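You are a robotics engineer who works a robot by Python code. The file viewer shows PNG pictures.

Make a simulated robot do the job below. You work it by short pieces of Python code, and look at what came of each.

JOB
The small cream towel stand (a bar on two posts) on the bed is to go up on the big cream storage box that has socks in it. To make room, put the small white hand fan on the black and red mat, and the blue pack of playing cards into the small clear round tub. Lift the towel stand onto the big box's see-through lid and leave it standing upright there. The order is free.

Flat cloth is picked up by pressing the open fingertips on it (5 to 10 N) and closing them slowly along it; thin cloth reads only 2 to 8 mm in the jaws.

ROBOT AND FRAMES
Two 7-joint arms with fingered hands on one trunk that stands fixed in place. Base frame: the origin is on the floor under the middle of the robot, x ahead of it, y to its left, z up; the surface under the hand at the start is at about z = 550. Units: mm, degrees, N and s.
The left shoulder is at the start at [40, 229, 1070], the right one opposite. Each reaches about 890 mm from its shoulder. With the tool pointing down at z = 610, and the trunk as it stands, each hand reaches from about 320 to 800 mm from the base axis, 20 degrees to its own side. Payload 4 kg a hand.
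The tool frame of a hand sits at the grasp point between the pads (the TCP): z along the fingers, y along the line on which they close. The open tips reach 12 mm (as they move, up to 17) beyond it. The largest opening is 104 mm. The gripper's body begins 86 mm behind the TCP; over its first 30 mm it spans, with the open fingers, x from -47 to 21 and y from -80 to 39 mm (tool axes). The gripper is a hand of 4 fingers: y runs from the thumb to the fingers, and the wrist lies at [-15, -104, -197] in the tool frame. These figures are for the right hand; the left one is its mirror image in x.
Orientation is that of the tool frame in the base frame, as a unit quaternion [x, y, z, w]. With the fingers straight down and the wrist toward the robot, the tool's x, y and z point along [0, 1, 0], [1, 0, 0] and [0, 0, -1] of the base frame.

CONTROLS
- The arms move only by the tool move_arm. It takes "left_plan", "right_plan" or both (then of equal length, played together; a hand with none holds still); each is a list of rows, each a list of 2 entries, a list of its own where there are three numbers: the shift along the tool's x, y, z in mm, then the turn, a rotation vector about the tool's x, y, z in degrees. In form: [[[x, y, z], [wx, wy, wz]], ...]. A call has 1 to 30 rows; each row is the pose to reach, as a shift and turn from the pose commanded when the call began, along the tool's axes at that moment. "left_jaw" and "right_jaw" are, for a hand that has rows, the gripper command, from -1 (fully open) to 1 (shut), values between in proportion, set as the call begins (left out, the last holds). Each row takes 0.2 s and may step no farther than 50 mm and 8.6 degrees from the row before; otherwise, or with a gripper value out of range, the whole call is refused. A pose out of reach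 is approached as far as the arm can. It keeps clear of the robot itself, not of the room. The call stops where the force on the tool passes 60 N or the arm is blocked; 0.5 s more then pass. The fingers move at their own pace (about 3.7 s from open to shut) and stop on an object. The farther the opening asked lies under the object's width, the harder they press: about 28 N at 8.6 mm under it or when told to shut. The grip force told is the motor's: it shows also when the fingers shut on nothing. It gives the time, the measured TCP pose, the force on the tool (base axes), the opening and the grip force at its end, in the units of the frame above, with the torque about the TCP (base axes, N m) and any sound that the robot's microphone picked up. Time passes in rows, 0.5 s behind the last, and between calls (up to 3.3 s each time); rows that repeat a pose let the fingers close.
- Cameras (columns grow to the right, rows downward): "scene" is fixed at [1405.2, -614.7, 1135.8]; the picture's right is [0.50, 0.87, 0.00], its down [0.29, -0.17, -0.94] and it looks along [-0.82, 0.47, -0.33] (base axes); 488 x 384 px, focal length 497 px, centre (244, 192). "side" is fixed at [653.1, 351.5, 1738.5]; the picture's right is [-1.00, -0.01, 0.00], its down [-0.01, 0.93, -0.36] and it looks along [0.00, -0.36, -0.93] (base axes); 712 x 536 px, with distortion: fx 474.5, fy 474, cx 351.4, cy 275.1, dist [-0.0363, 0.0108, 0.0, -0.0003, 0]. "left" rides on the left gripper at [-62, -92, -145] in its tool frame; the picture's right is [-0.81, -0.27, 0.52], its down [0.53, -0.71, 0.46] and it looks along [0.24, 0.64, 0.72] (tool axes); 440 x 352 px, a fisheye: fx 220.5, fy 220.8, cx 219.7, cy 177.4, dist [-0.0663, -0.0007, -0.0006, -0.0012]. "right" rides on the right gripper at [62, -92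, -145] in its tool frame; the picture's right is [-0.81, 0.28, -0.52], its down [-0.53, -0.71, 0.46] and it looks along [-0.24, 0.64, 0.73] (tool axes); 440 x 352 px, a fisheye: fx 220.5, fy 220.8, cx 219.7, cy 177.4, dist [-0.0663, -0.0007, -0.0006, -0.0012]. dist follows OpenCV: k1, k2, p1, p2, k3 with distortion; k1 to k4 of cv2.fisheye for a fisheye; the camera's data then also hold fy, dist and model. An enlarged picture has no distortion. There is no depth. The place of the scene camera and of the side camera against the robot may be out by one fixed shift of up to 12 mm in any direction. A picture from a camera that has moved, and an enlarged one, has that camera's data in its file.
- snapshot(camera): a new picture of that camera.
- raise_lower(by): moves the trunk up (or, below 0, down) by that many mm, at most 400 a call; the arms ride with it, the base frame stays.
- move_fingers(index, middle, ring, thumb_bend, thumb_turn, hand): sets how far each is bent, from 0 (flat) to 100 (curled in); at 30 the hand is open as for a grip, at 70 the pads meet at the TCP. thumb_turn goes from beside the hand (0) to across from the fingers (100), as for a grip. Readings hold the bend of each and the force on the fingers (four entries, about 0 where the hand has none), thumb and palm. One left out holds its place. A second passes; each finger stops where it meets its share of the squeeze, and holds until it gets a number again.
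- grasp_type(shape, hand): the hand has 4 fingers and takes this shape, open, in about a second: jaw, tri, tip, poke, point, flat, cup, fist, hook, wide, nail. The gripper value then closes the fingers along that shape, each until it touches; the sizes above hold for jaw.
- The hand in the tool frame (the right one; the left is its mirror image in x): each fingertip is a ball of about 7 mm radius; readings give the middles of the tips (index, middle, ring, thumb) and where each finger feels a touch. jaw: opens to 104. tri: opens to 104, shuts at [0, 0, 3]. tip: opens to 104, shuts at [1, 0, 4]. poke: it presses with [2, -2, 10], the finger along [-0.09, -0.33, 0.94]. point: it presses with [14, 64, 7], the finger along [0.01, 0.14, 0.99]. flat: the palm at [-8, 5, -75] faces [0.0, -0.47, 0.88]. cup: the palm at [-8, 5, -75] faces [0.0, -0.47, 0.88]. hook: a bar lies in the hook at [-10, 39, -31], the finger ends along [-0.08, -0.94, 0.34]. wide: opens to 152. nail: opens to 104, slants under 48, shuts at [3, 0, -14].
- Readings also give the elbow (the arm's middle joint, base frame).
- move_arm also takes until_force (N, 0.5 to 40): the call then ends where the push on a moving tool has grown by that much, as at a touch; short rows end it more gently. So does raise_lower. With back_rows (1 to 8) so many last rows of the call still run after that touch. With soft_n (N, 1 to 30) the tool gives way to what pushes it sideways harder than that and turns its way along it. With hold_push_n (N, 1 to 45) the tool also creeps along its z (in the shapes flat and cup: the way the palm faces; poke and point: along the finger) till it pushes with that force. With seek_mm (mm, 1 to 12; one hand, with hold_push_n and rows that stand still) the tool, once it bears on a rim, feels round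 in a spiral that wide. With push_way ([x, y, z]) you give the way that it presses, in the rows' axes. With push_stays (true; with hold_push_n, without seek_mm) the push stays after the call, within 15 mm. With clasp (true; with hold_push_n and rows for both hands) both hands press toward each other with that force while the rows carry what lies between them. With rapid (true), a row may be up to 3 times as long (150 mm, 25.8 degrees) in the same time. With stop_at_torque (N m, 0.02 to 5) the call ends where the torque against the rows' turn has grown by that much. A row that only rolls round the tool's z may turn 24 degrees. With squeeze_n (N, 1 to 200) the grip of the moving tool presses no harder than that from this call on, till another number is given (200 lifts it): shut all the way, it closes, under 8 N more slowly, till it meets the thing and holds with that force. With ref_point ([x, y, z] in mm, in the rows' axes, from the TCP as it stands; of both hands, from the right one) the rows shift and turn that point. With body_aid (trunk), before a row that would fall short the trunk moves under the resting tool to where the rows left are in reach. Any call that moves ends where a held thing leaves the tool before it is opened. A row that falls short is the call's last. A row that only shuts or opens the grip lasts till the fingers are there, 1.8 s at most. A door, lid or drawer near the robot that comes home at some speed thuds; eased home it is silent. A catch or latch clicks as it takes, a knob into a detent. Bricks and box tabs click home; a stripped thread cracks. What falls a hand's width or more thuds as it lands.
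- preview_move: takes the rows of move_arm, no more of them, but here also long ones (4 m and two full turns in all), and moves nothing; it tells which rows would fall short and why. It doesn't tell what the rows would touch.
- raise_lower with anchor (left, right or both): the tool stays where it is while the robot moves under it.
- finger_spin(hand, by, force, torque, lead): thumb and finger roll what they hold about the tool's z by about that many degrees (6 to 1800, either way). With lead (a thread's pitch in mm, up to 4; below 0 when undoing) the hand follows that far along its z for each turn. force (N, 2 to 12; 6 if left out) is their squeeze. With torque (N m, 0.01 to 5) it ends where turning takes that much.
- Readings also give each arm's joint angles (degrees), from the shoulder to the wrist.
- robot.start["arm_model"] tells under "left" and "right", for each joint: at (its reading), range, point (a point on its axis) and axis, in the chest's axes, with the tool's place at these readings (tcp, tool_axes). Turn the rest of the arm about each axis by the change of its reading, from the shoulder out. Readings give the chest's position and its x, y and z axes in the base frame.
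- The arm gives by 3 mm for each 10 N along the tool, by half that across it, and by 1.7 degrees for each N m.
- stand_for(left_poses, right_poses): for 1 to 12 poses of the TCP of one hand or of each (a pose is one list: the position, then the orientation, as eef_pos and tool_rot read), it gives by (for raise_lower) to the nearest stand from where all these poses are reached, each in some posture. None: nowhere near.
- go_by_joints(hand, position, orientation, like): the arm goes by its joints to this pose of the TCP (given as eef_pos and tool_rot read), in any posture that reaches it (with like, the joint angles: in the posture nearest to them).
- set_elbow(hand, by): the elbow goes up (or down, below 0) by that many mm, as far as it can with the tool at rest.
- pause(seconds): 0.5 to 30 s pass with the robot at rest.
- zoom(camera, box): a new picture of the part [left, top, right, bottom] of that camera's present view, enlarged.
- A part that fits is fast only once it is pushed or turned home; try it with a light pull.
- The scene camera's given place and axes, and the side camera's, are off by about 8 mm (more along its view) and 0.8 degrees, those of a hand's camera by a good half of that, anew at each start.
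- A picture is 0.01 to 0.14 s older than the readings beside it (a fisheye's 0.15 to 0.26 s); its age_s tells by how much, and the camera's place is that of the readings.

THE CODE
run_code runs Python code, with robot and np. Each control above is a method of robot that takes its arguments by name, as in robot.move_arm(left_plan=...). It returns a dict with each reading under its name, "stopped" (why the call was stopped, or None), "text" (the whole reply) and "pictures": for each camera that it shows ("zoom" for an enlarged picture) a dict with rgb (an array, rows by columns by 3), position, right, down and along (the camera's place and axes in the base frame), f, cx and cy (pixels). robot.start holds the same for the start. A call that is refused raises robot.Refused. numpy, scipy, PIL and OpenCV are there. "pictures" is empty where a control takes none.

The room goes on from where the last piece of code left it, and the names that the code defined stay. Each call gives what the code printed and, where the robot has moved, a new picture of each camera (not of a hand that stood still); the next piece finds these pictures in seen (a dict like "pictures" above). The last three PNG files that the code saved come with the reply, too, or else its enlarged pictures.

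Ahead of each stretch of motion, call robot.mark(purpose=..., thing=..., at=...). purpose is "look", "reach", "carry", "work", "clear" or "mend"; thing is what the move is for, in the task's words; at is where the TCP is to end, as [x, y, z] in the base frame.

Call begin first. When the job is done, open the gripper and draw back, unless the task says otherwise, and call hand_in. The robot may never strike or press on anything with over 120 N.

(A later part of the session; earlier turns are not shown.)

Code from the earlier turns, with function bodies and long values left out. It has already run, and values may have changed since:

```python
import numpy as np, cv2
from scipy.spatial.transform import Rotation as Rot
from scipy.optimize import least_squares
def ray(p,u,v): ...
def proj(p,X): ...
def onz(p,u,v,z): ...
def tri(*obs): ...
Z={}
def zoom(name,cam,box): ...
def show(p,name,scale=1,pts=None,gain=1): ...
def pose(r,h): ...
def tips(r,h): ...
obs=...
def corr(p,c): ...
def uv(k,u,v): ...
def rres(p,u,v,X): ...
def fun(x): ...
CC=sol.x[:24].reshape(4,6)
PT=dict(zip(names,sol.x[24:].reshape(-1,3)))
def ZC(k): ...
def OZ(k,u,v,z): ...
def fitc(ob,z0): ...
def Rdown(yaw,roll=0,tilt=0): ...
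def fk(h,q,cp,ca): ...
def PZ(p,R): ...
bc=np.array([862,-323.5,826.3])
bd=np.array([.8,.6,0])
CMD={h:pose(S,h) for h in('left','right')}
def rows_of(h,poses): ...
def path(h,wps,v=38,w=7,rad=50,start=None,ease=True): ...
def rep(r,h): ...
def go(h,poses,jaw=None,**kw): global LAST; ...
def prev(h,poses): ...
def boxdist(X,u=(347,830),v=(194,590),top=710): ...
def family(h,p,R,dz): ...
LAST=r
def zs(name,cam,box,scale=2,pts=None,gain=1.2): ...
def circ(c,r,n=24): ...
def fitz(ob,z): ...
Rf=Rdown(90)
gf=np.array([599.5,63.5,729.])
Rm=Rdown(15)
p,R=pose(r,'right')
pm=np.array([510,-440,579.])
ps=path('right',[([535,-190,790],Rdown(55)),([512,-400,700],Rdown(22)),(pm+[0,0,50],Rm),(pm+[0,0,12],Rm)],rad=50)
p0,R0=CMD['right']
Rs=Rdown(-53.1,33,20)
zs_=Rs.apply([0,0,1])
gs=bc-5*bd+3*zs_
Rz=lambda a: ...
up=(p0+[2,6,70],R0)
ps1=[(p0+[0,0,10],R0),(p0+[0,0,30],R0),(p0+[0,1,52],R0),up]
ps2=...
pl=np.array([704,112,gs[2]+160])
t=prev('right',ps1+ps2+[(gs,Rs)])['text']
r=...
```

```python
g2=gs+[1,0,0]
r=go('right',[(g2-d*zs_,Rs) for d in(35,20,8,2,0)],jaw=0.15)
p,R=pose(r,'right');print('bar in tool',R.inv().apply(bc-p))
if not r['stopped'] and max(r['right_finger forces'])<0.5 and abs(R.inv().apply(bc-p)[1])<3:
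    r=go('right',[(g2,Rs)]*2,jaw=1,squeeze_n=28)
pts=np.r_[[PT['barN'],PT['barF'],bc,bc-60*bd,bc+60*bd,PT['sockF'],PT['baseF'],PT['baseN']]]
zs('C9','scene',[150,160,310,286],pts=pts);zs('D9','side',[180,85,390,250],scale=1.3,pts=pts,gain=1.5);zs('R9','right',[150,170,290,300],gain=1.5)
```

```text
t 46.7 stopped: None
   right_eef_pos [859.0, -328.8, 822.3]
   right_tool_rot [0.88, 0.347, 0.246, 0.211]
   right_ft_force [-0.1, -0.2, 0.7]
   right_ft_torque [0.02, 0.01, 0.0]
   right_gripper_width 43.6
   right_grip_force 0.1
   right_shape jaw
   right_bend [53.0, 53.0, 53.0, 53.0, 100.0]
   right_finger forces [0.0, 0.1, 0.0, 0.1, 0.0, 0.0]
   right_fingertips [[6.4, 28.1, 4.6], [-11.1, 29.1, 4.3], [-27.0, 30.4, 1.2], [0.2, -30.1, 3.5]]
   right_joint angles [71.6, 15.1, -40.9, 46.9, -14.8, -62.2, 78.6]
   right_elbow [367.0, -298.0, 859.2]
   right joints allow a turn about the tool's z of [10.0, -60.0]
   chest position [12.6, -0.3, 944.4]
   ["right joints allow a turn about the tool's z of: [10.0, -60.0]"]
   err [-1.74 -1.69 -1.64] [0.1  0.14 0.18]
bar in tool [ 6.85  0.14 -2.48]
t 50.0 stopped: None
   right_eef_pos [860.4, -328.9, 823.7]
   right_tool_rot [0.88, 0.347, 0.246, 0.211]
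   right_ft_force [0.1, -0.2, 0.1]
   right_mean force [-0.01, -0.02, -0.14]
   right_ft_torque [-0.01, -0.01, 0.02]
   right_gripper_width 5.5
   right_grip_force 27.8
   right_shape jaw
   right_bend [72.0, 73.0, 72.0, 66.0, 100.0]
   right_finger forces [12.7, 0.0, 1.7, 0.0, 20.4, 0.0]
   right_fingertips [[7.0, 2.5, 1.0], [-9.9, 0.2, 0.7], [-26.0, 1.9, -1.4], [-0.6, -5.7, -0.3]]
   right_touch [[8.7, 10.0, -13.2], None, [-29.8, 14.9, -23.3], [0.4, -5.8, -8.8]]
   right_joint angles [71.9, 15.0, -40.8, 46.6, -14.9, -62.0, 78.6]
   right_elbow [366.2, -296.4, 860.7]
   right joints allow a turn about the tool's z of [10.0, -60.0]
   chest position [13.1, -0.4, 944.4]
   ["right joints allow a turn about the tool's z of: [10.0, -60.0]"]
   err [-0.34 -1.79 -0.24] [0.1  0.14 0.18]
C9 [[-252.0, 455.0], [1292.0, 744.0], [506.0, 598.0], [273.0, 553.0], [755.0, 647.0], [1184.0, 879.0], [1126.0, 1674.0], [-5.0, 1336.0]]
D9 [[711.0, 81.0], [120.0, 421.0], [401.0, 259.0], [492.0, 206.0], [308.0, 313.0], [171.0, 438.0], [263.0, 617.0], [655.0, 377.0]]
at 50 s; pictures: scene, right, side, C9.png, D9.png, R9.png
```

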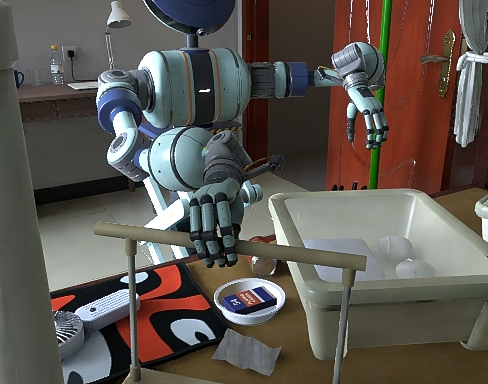

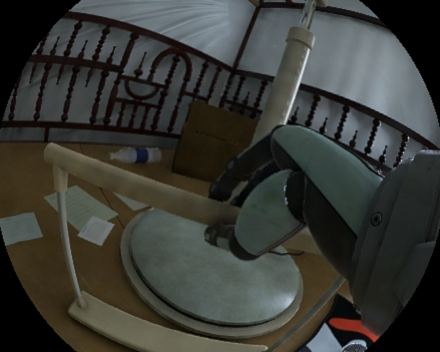

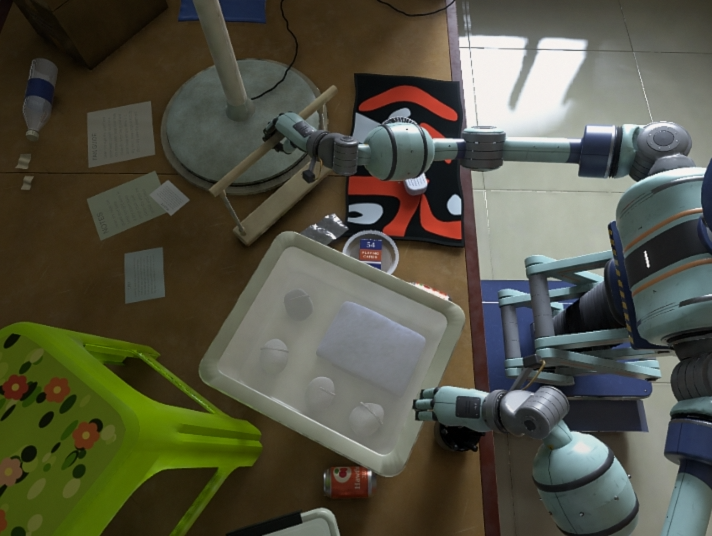

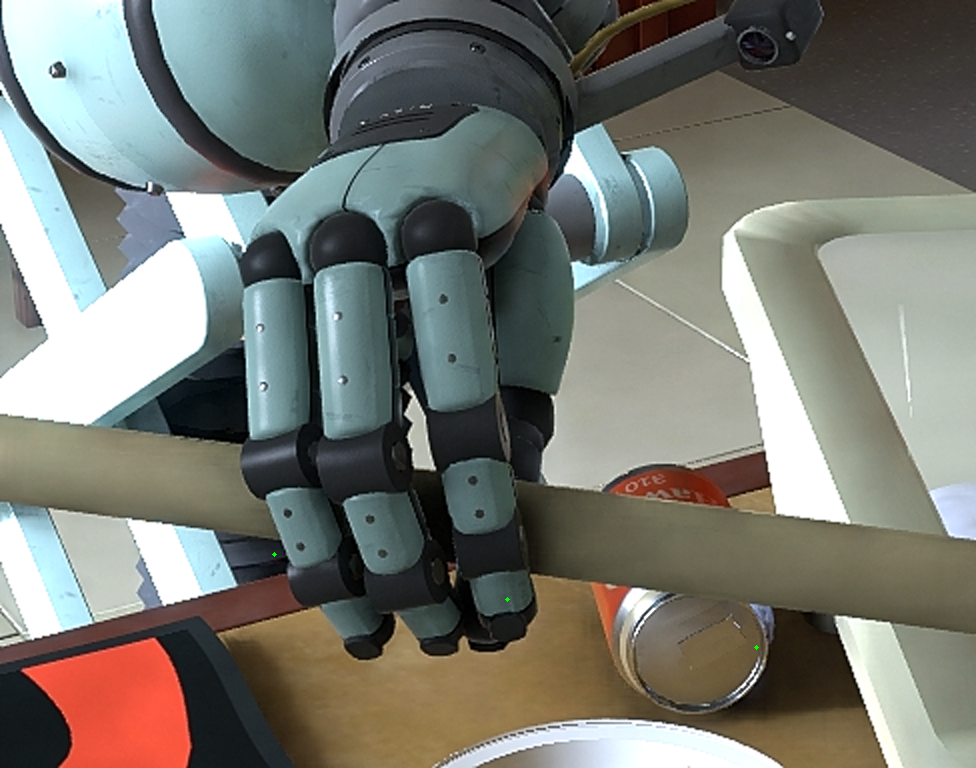

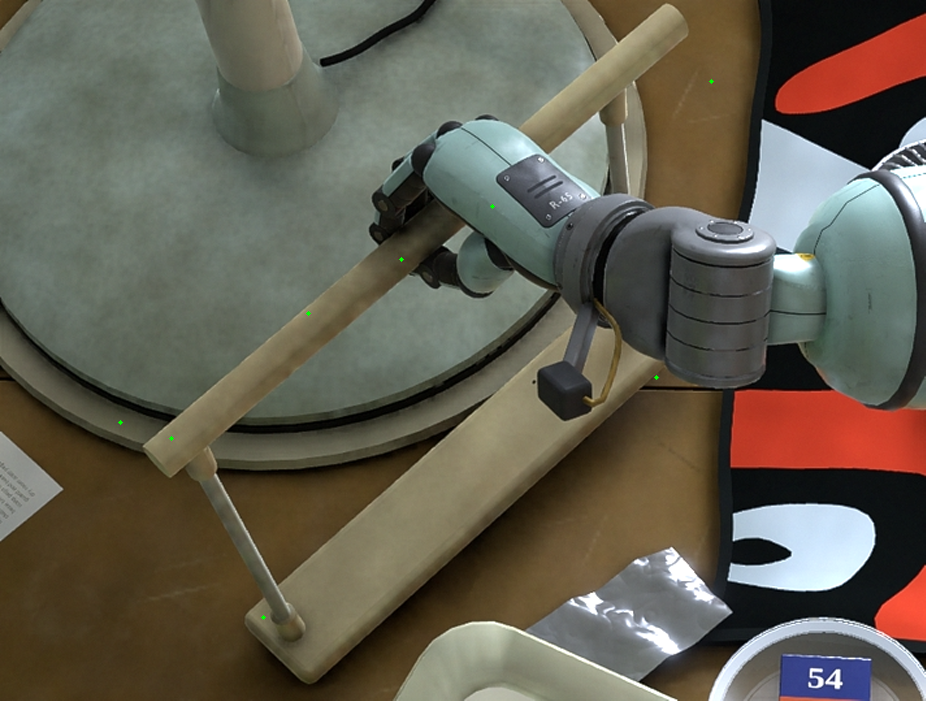

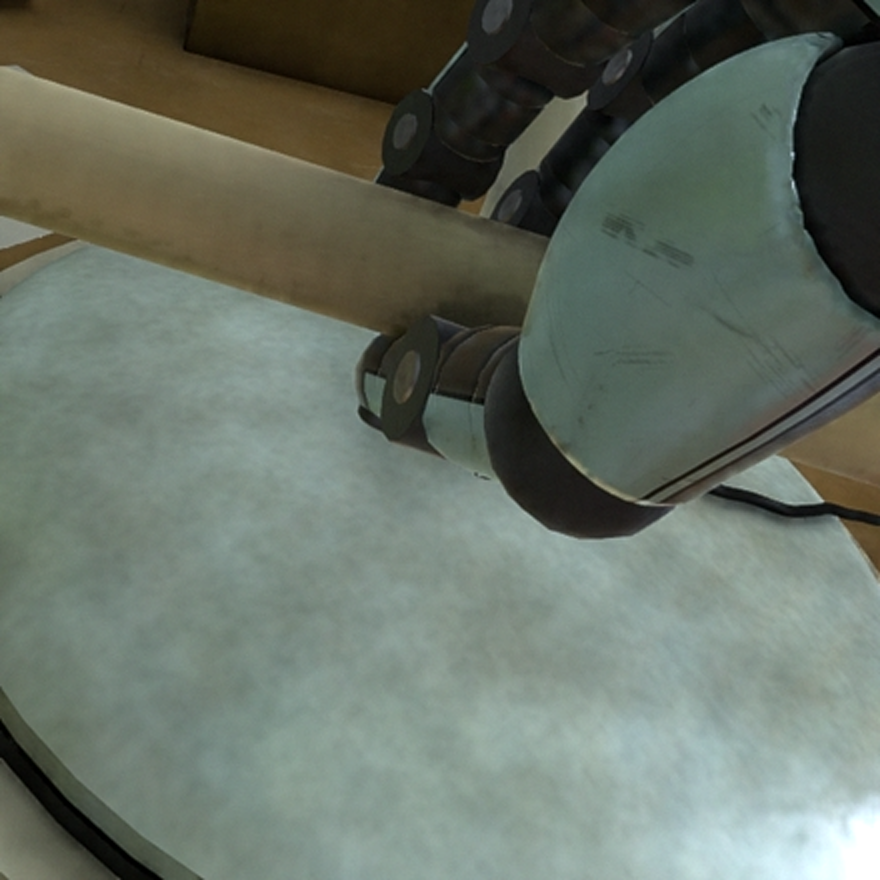

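```python
zs('C10','scene',[85,165,380,384],gain=1.2)
zs('R10','right',[30,130,280,352],gain=1.6)
zs('L10','left',[250,0,410,90],gain=1.6)
```

```text
at 50 s; pictures: C10.png, R10.png, L10.png
```

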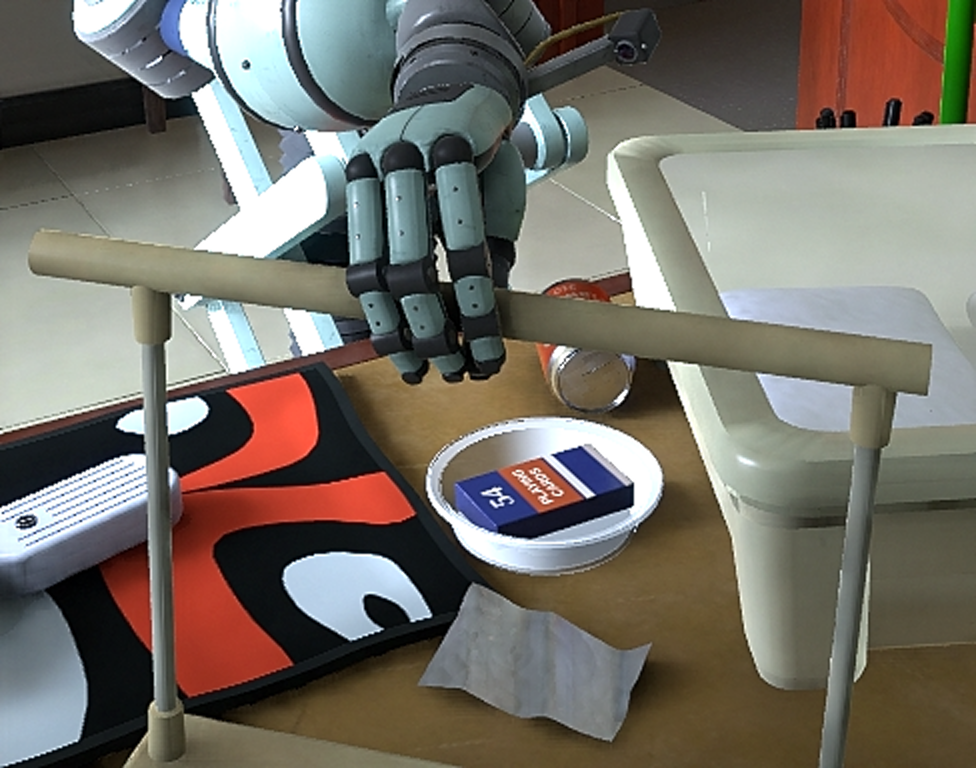

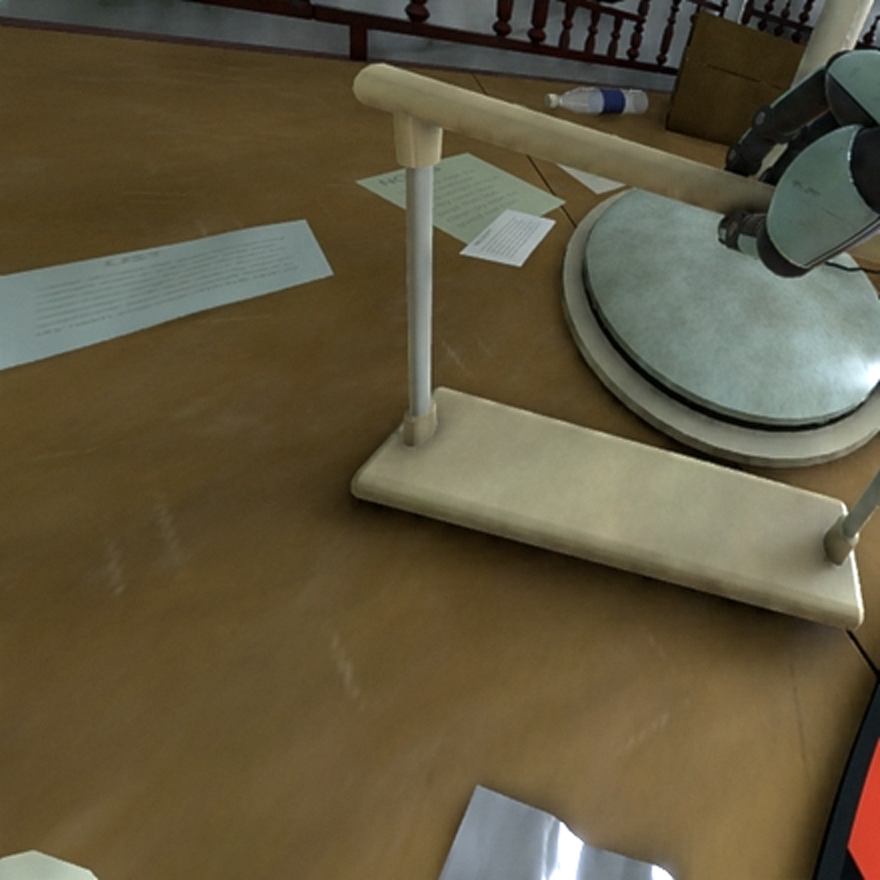

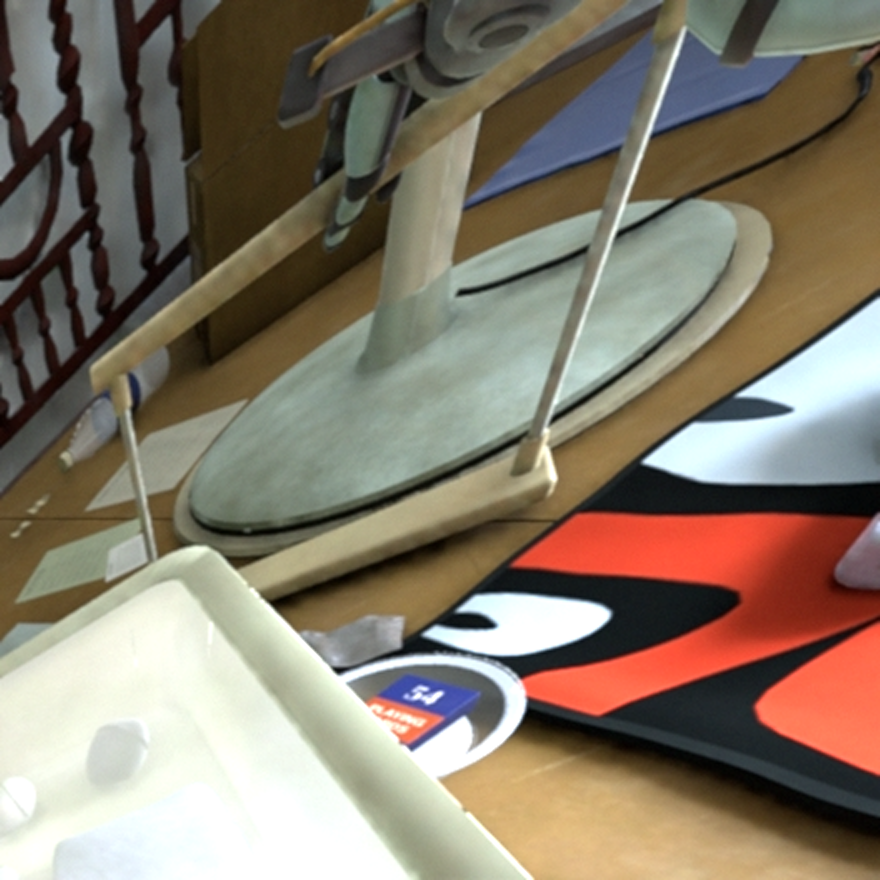

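```python
SM={'barN':[-210.5,0,276],'barF':[177,0,276],'sockN':[-157.3,0,240.7],'sockF':[157.3,0,240.7],'baseN':[-157.3,0,20],'baseF':[157.3,0,20]}
def fitstand(ob,x0):
    def f(x):
        R=Rot.from_euler('xyz',x[3:],degrees=True);r=[]
        for n,l in ob.items():
            for k,u,v in l: r+=list(rres(ZC(k),*uv(k,u,v),x[:3]+R.apply(SM[n])))
        return r
    s=least_squares(f,x0,loss='soft_l1');print(s.x,'rms',np.sqrt(np.mean(s.fun**2)));return s.x[:3],Rot.from_euler('xyz',s.x[3:],degrees=True)
fitstand({n:obs[n] for n in SM},[862,-323,550,0,0,37])
o10={'barN':[('C10',37,252),('D9',677,19)],'barF':[('C10',929,369),('D9',158,463),('R10',376,88),('L10',95,381)],
'sockN':[('C10',152,338),('D9',614,119)],'sockF':[('C10',869,442),('D9',204,470),('R10',419,160),('L10',124,410)],
'baseN':[('C10',167,753),('R10',836,553),('L10',524,470)],'baseF':[('D9',293,630),('R10',418,435)]}
sp,sR=fitstand(o10,[862,-323,560,0,0,45])
p,R=pose(LAST,'right');rel_p,rel_R=R.inv().apply(sp-p),R.inv()*sR
print('TCP in stand',sR.inv().apply(p-sp))
```

```text
[ 863.35 -323.76  550.07   -0.25   -0.22   36.81] rms 0.870427478636007
[ 858.3  -332.19  563.33   -2.13    2.1    46.38] rms 7.828726689198719
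TCP in stand [ -5.7   -8.92 260.19]
at 50 s; pictures: none, as the robot has not moved
```

```python
for n,l in o10.items():
    print(n,[(k,rres(ZC(k),*uv(k,u,v),sp+sR.apply(SM[n])).round(1).tolist()) for k,u,v in l], tri(*[(ZC(k),*uv(k,u,v)) for k,u,v in l]))
print({a:b for a,b in Z['L10'].items() if a!='rgb'},LAST['left_eef_pos'],LAST['left_tool_rot'])
print({a:b for a,b in Z['R10'].items() if a!='rgb'})
```

```text
barN [('C10', [1.5, 1.8]), ('D9', [0.3, 3.3])] (array([ 713.12, -471.63,  849.27]), [0.3, 0.3])
barF [('C10', [-0.7, 3.1]), ('D9', [-1.3, -0.8]), ('R10', [-17.9, -3.1]), ('L10', [0.3, -2.9])] (array([ 980.42, -193.2 ,  831.72]), [5.6, 3.4, 9.0, 3.6])
sockN [('C10', [0.5, 2.7]), ('D9', [0.5, 1.1])] (array([ 749.55, -433.33,  812.08]), [0.5, 0.5])
sockF [('C10', [-0.5, 2.5]), ('D9', [-1.2, -0.4]), ('R10', [-13.7, 3.0]), ('L10', [1.2, -1.2])] (array([ 967.04, -208.53,  799.  ]), [3.2, 3.5, 7.5, 3.5])
baseN [('C10', [0.2, 0.3]), ('R10', [2.9, -31.8]), ('L10', [8.1, -13.5])] (array([ 742.28, -436.11,  580.64]), [6.8, 7.4, 6.0])
baseF [('D9', [-0.8, 0.1]), ('R10', [-8.2, 12.7])] (array([ 969.45, -220.81,  579.4 ]), [5.1, 5.1])
{'position': array([388.4, 207.8, 979.3]), 'right': array([-0.38, -0.77, -0.52]), 'down': array([-0.64,  0.62, -0.45]), 'along': array([ 0.67,  0.16, -0.72]), 'f': 220.4, 'cx': -32.8, 'cy': 472.4, 'age_s': 0.169} [486.2, 257.4, 836.2] [0.752, 0.659, 0.001, -0.003]
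{'position': array([ 769.1, -193.4,  905.6]), 'right': array([-0.68, -0.66,  0.33]), 'down': array([-0.44,  0.01, -0.9 ]), 'along': array([ 0.59, -0.75, -0.29]), 'f': 173.1, 'cx': 371.0, 'cy': 68.7, 'age_s': 0.208}
at 50 s; pictures: none, as the robot has not moved
```

```python
o10b={n:[o for o in l if o[0][0] in 'CD'] for n,l in o10.items()}
sp,sR=fitstand(o10b,[862,-323,560,0,0,45])
BASE=np.array([[a*173,b*31,c] for a in(-1,1) for b in(-1,1) for c in(0,17)])
ALL=np.r_[np.array(list(SM.values())),BASE]
pts=sp+sR.apply(ALL)
s=robot.snapshot(camera='right');print(s['text'])
show(corr(s['pictures']['right'],CC[3]),'Ra',2,pts=pts,gain=1.5)
zs('D11','side',[180,70,390,250],scale=1.3,pts=pts,gain=1.5)
zs('C11','scene',[85,165,380,384],gain=1.2,pts=pts)
```

```text
[ 858.23 -332.28  565.52   -2.34    2.15   46.93] rms 0.4924953517406144
taken
D11 [[658.0, 78.0], [183.0, 483.0], [601.0, 166.0], [225.0, 489.0], [621.0, 355.0], [307.0, 636.0], [608.0, 332.0], [606.0, 319.0], [666.0, 381.0], [665.0, 369.0], [268.0, 634.0], [262.0, 624.0], [326.0, 689.0], [321.0, 680.0]]
C11 [[38.0, 252.0], [927.0, 369.0], [152.0, 339.0], [868.0, 440.0], [165.0, 751.0], [816.0, 877.0], [108.0, 822.0], [107.0, 793.0], [163.0, 739.0], [162.0, 711.0], [844.0, 972.0], [848.0, 941.0], [849.0, 871.0], [853.0, 841.0]]
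at 50 s; pictures: Ra.png, D11.png, C11.png
```

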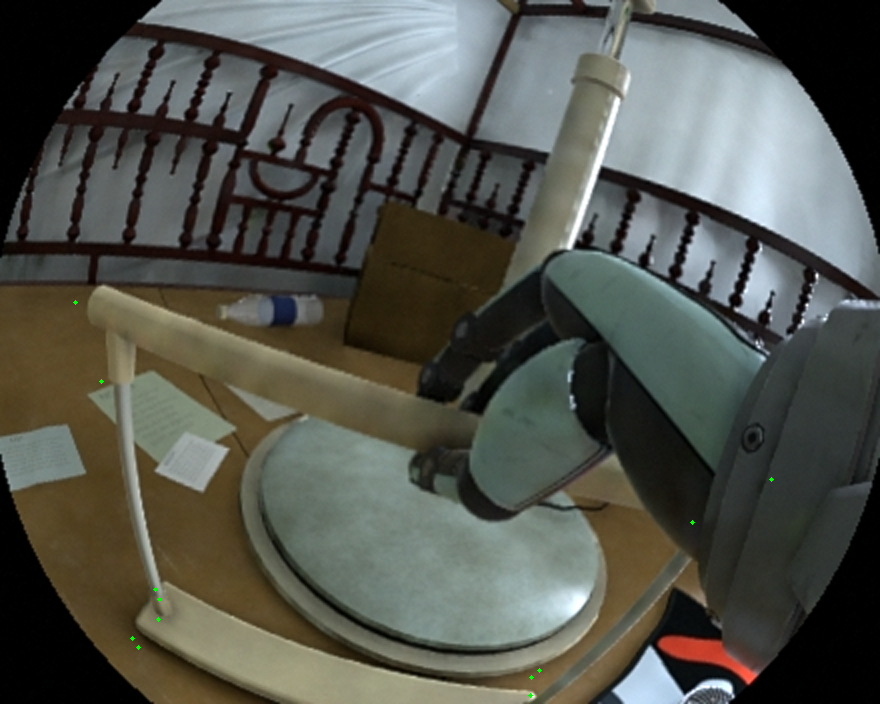

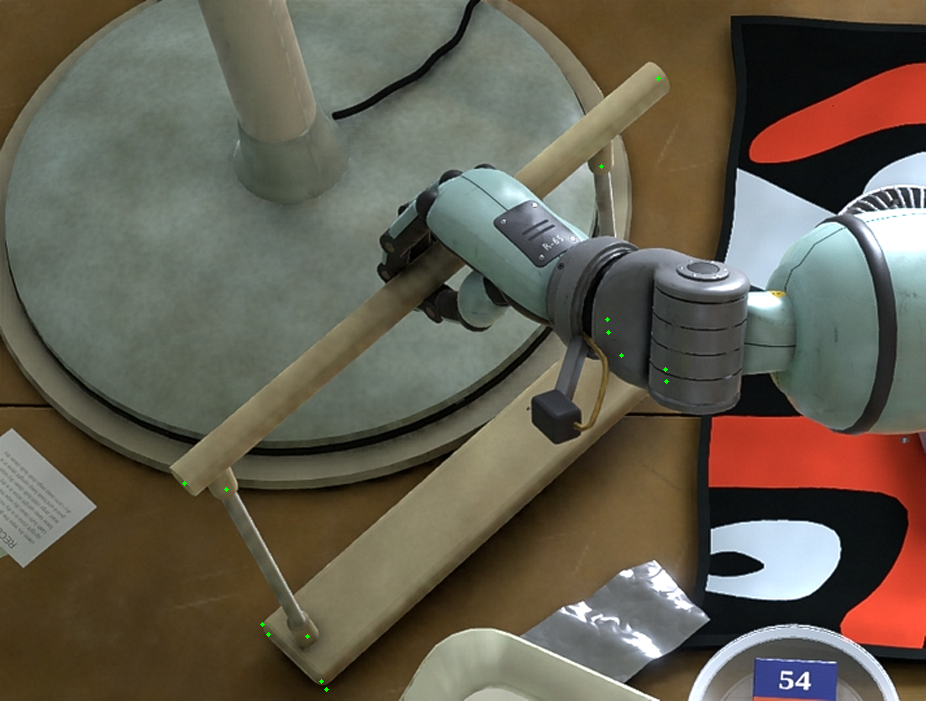

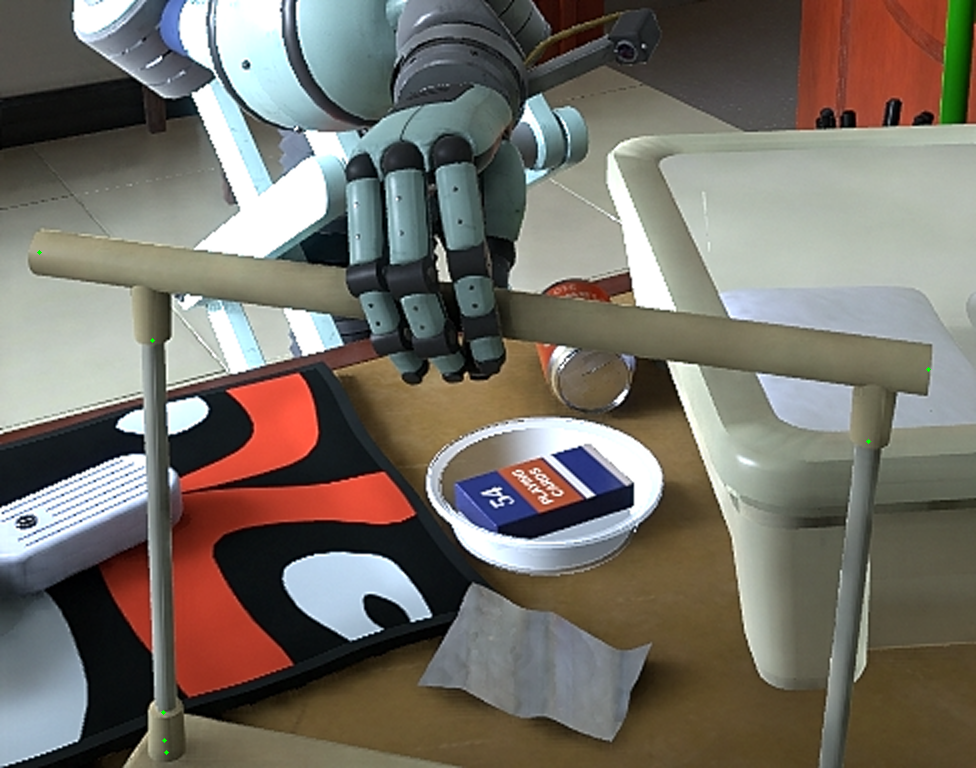

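```python
robot.mark(purpose='carry',thing='small cream towel stand',at=[704.,112.,970.])
ps=path('right',[(g2+[-10,0,90],Rs)],v=22)
r=go('right',ps)
p1,R1=pose(r,'right')
pts=sp+sR.apply(ALL)+(p1-p)
show(corr(r['pictures']['right'],CC[3]) if 'right' in r['pictures'] else corr(robot.snapshot(camera='right')['pictures']['right'],CC[3]),'Ra',2,pts=pts,gain=1.5)
zs('D12','side',[170,45,400,240],scale=1.3,pts=pts,gain=1.5)
zs('C12','scene',[60,110,408,384],gain=1.2,pts=pts)
```

```text
t 52.3 stopped: None
   right_eef_pos [849.0, -329.9, 913.6]
   right_tool_rot [0.88, 0.346, 0.245, 0.212]
   right_ft_force [0.0, 0.0, -3.6]
   right_ft_torque [-0.02, -0.04, 0.03]
   right_gripper_width 2.8
   right_grip_force 28.3
   right_shape jaw
   right_bend [71.0, 73.0, 73.0, 67.0, 100.0]
   right_finger forces [17.1, 0.1, 2.0, 0.1, 23.4, 0.0]
   right_fingertips [[6.2, 3.9, 2.7], [-10.8, -1.1, 0.8], [-27.7, -2.5, -1.2], [-0.2, -6.1, 0.3]]
   right_touch [[8.3, 9.8, -12.5], None, [-29.3, 12.1, -24.6], [0.1, -7.9, -10.1]]
   right_joint angles [78.5, 16.4, -40.6, 50.8, -9.3, -69.0, 71.4]
   right_elbow [375.8, -306.0, 900.4]
   right joints allow a turn about the tool's z of [20.0, -90.0]
   chest position [13.5, -0.3, 945.7]
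   ["right joints allow a turn about the tool's z of: [20.0, -90.0]"]
   err [-1.74 -2.79 -0.34] [-0.01  0.18  0.03]
D12 [[656.0, 56.0], [182.0, 452.0], [599.0, 146.0], [225.0, 462.0], [617.0, 348.0], [309.0, 620.0], [604.0, 326.0], [603.0, 313.0], [661.0, 374.0], [660.0, 361.0], [270.0, 619.0], [265.0, 609.0], [327.0, 673.0], [322.0, 663.0]]
C12 [[76.0, 162.0], [852.0, 244.0], [175.0, 239.0], [800.0, 311.0], [189.0, 612.0], [755.0, 710.0], [139.0, 670.0], [137.0, 644.0], [188.0, 608.0], [188.0, 583.0], [780.0, 787.0], [783.0, 759.0], [785.0, 711.0], [788.0, 684.0]]
at 52 s; pictures: scene, right, side, Ra.png, D12.png, C12.png
```

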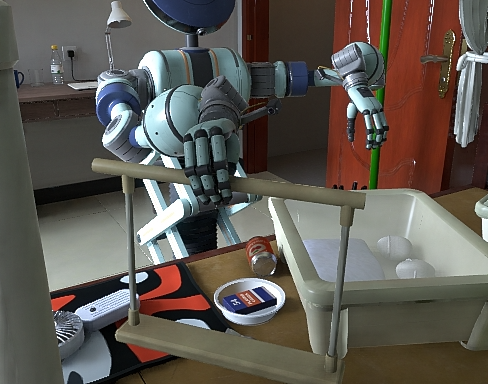

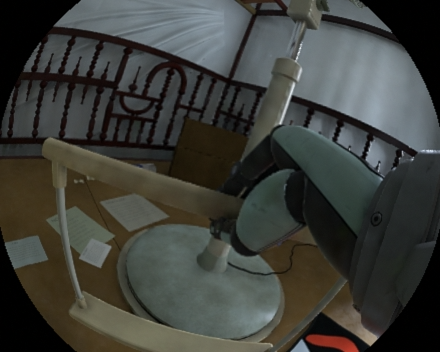

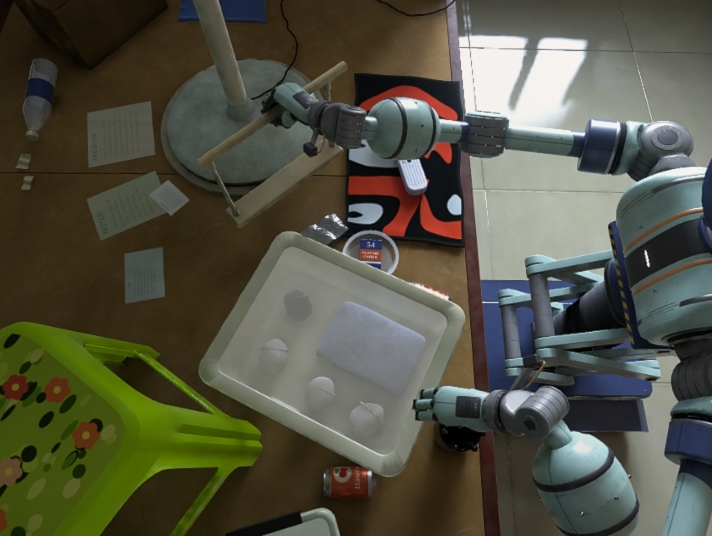

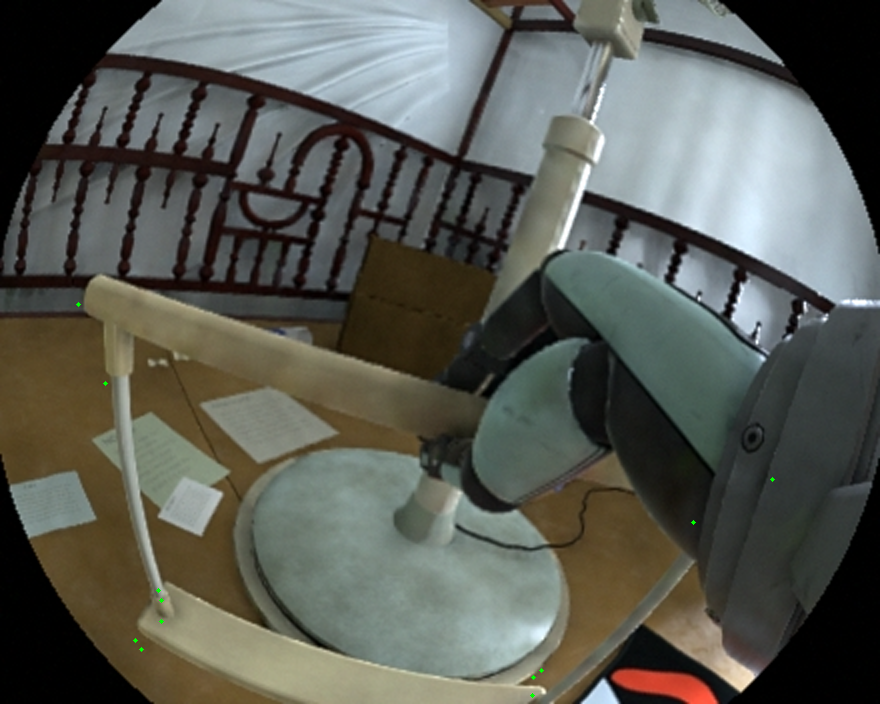

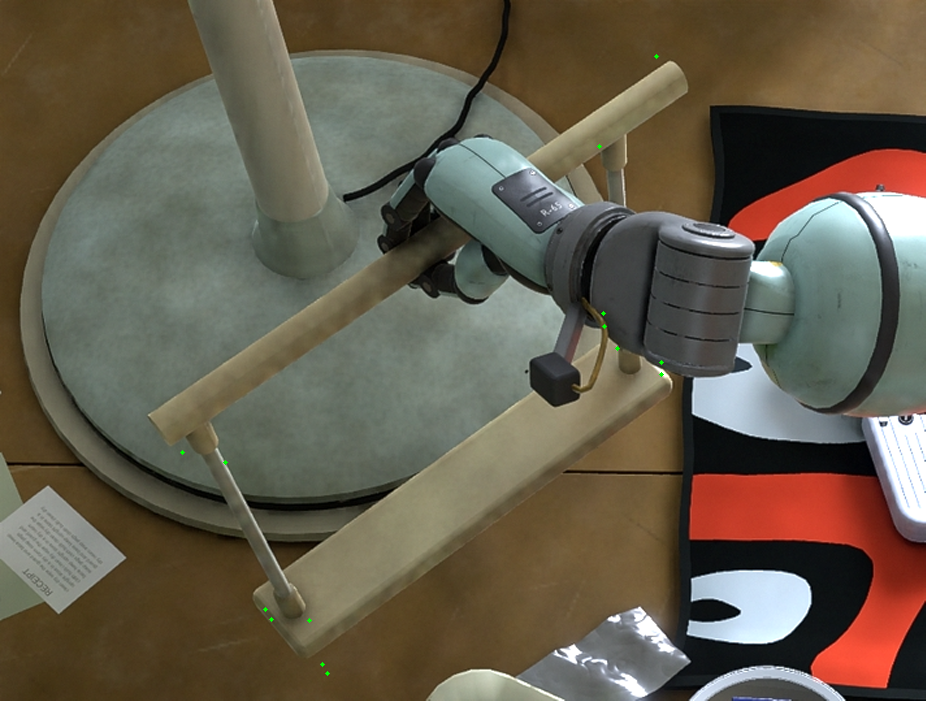

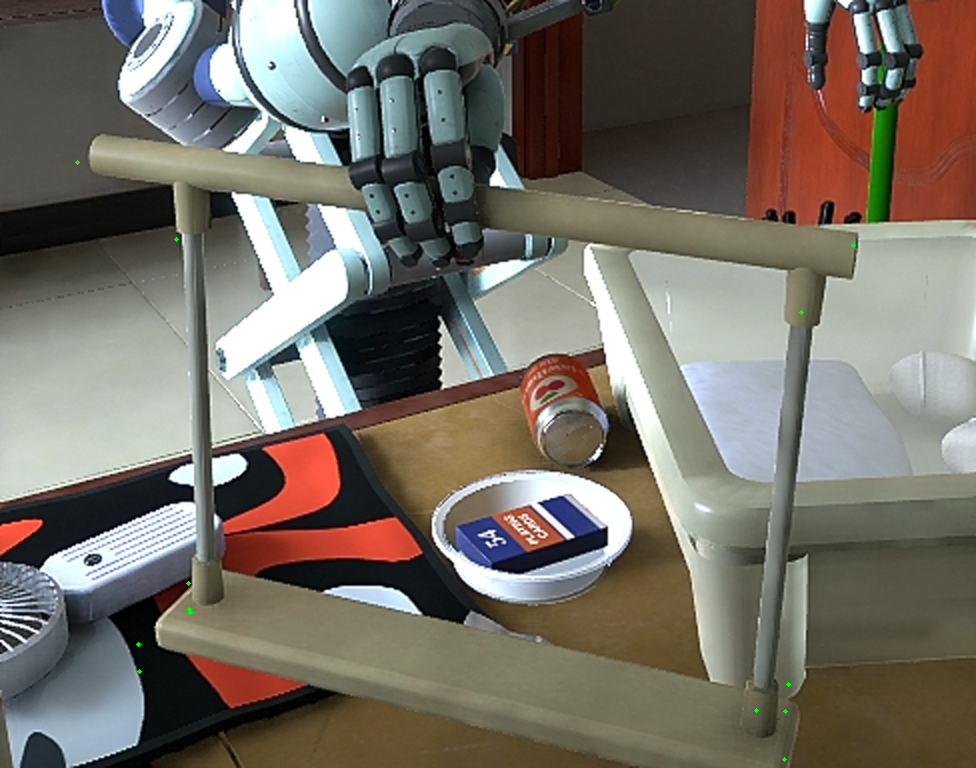

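```python
o12={'barN':[('C12',98,155),('D12',677,77)],'barF':[('C12',855,255),('D12',161,429)],
'sockN':[('C12',193,231),('D12',615,165)],'sockF':[('C12',801,320),('D12',206,447)],
'baseN':[('C12',208,598),('D12',630,366)],'baseF':[('D12',293,608),('C12',758,728)]}
sp,sR=fitstand(o12,[850,-330,650,0,0,42])
p,R=pose(LAST,'right');rel_p,rel_R=R.inv().apply(sp-p),R.inv()*sR
print('TCP in stand',sR.inv().apply(p-sp))
lidc=np.array([706,110,709.5]);yawF=120
def hand_for(c,yaw):
    Rh=Rz(yaw)*rel_R.inv();return (np.array(c,float)-Rh.apply(rel_p),Rh)
wps=[hand_for([828,-318,765],48),hand_for([770,-110,770],85),hand_for([712,85,765],117),hand_for(lidc+[0,0,20],yawF)]
ps=path('right',wps,v=28,w=5,rad=35)
print(len(ps),hand_for(lidc,yawF)[0])
print(prev('right',ps[-29:]+[hand_for(lidc,yawF)])['text'])
lt=tips(LAST,'left')
edge=np.array([[a,b,0] for a in np.linspace(-173,173,15) for b in(-31,31)])
body=np.r_[edge,[[s*157,0,z] for s in(-1,1) for z in np.linspace(0,276,10)],[[a,0,276] for a in np.linspace(-210,177,15)]]
for pp,RR in ps:
    X=pp+RR.apply(rel_p+rel_R.apply(body))
    print(pp.round(),round(min(boxdist(x,u=(347,837),v=(192,604)) for x in X)),round(np.linalg.norm(X[:,None]-lt[None],axis=2).min()),(pp+RR.apply([62,-110,-165])).round())
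```

```text
[ 847.6  -330.13  655.41   -2.05    1.55   41.16] rms 0.677711975832021
TCP in stand [ -5.8   -9.99 257.94]
23 [717.55 109.97 967.44]
every row is in reach
right fingertips at the last pose, as now bent (base frame): [[717.0, 116.0, 969.0], [723.0, 101.0, 962.0], [730.0, 87.0, 959.0], [712.0, 107.0, 964.0]]
[ 849. -327.  925.] 87 634 [ 736. -177. 1013.]
[ 845. -328.  946.] 80 620 [ 728. -181. 1037.]
[ 840. -328.  973.] 72 604 [ 720. -186. 1065.]
[ 835. -327.  999.] 69 587 [ 710. -190. 1093.]
[ 830. -318. 1016.] 66 564 [ 699. -187. 1111.]
[ 824. -298. 1024.] 59 533 [ 684. -177. 1119.]
[ 817. -271. 1024.] 56 496 [ 668. -162. 1120.]
[ 811. -244. 1025.] 57 460 [ 653. -148. 1120.]
[ 804. -218. 1026.] 58 424 [ 640. -134. 1121.]
[ 798. -191. 1026.] 58 390 [ 627. -121. 1121.]
[ 791. -164. 1027.] 59 356 [ 615. -109. 1122.]
[ 785. -138. 1027.] 59 323 [ 605.  -97. 1123.]
[ 778. -111. 1027.] 60 292 [ 595.  -84. 1123.]
[ 771.  -85. 1027.] 59 262 [ 586.  -71. 1122.]
[ 763.  -58. 1026.] 59 233 [ 579.  -59. 1122.]
[ 756.  -32. 1026.] 58 205 [ 572.  -46. 1121.]
[ 748.   -5. 1025.] 57 179 [ 566.  -33. 1120.]
[ 741.   21. 1025.] 57 155 [ 561.  -20. 1120.]
[ 734.   48. 1024.] 56 133 [ 557.   -6. 1119.]
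[ 727.   72. 1020.] 52 117 [ 554.    7. 1115.]
[ 721.   94. 1009.] 41 112 [ 553.   19. 1104.]
[719. 105. 995.] 27 105 [ 552.   26. 1090.]
[718. 110. 987.] 20 102 [ 551.   30. 1083.]
at 52 s; pictures: scene, side
```

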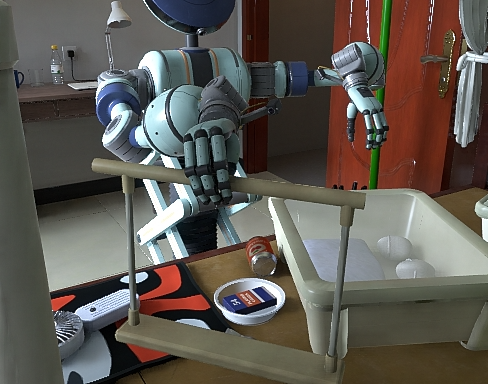

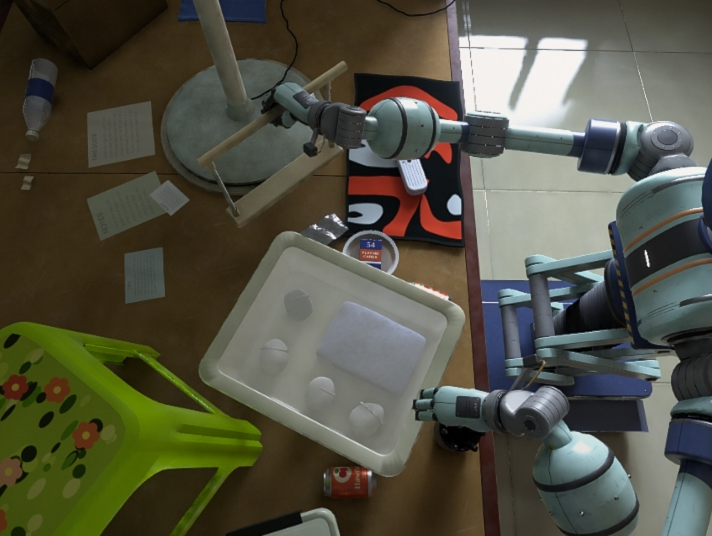

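```python
r=go('right',ps)
p,R=pose(r,'right');pts=p+R.apply(rel_p+rel_R.apply(ALL))
zs('D13','side',[240,170,450,410],scale=1.3,pts=pts,gain=1.3)
zs('C13','scene',[240,60,488,280],gain=1.1,pts=pts)
zs('L13','left',[170,10,380,170],gain=1.3,pts=pts)
```

```text
t 58.1 stopped: None
   right_eef_pos [716.2, 108.3, 987.0]
   right_tool_rot [0.468, 0.825, 0.315, -0.011]
   right_ft_force [0.3, -0.6, -3.0]
   right_ft_torque [0.06, -0.04, -0.01]
   right_gripper_width 2.1
   right_grip_force 28.8
   right_shape jaw
   right_bend [71.0, 73.0, 74.0, 68.0, 100.0]
   right_finger forces [14.1, 0.1, 1.0, 0.0, 24.6, 0.1]
   right_fingertips [[6.2, 3.9, 2.7], [-10.9, -2.0, 0.5], [-25.1, -3.6, -3.2], [-0.4, -6.3, 0.5]]
   right_touch [[7.7, 10.6, -12.2], None, [-27.3, 11.2, -23.6], [1.1, -7.6, -9.3]]
   right_joint angles [78.7, -0.6, -35.3, 67.0, 45.7, -60.4, 21.3]
   right_elbow [383.0, -207.8, 905.0]
   right joints allow a turn about the tool's z of [80.0, -50.0]
   chest position [13.4, 0.3, 945.0]
   ["right joints allow a turn about the tool's z of: [80.0, -50.0]"]
   err [-1.35 -1.67 -0.44] [-0.1   0.03 -0.07]
D13 [[248.0, 87.0], [569.0, 656.0], [294.0, 182.0], [547.0, 632.0], [333.0, 309.0], [535.0, 676.0], [291.0, 320.0], [288.0, 312.0], [361.0, 284.0], [359.0, 276.0], [507.0, 721.0], [508.0, 719.0], [583.0, 677.0], [585.0, 674.0]]
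C13 [[504.0, 163.0], [697.0, 68.0], [534.0, 218.0], [684.0, 128.0], [501.0, 629.0], [649.0, 455.0], [547.0, 688.0], [549.0, 659.0], [433.0, 662.0], [435.0, 633.0], [698.0, 483.0], [700.0, 460.0], [607.0, 468.0], [609.0, 445.0]]
L13 [[185.0, 12.0], [-228.0, 461.0], [170.0, 158.0], [-114.0, 510.0], [251.0, 496.0], [118.0, 738.0], [235.0, 510.0], [232.0, 495.0], [289.0, 496.0], [286.0, 480.0], [99.0, 756.0], [89.0, 747.0], [146.0, 771.0], [137.0, 762.0]]
at 58 s; pictures: scene, right, side, D13.png, C13.png, L13.png
```

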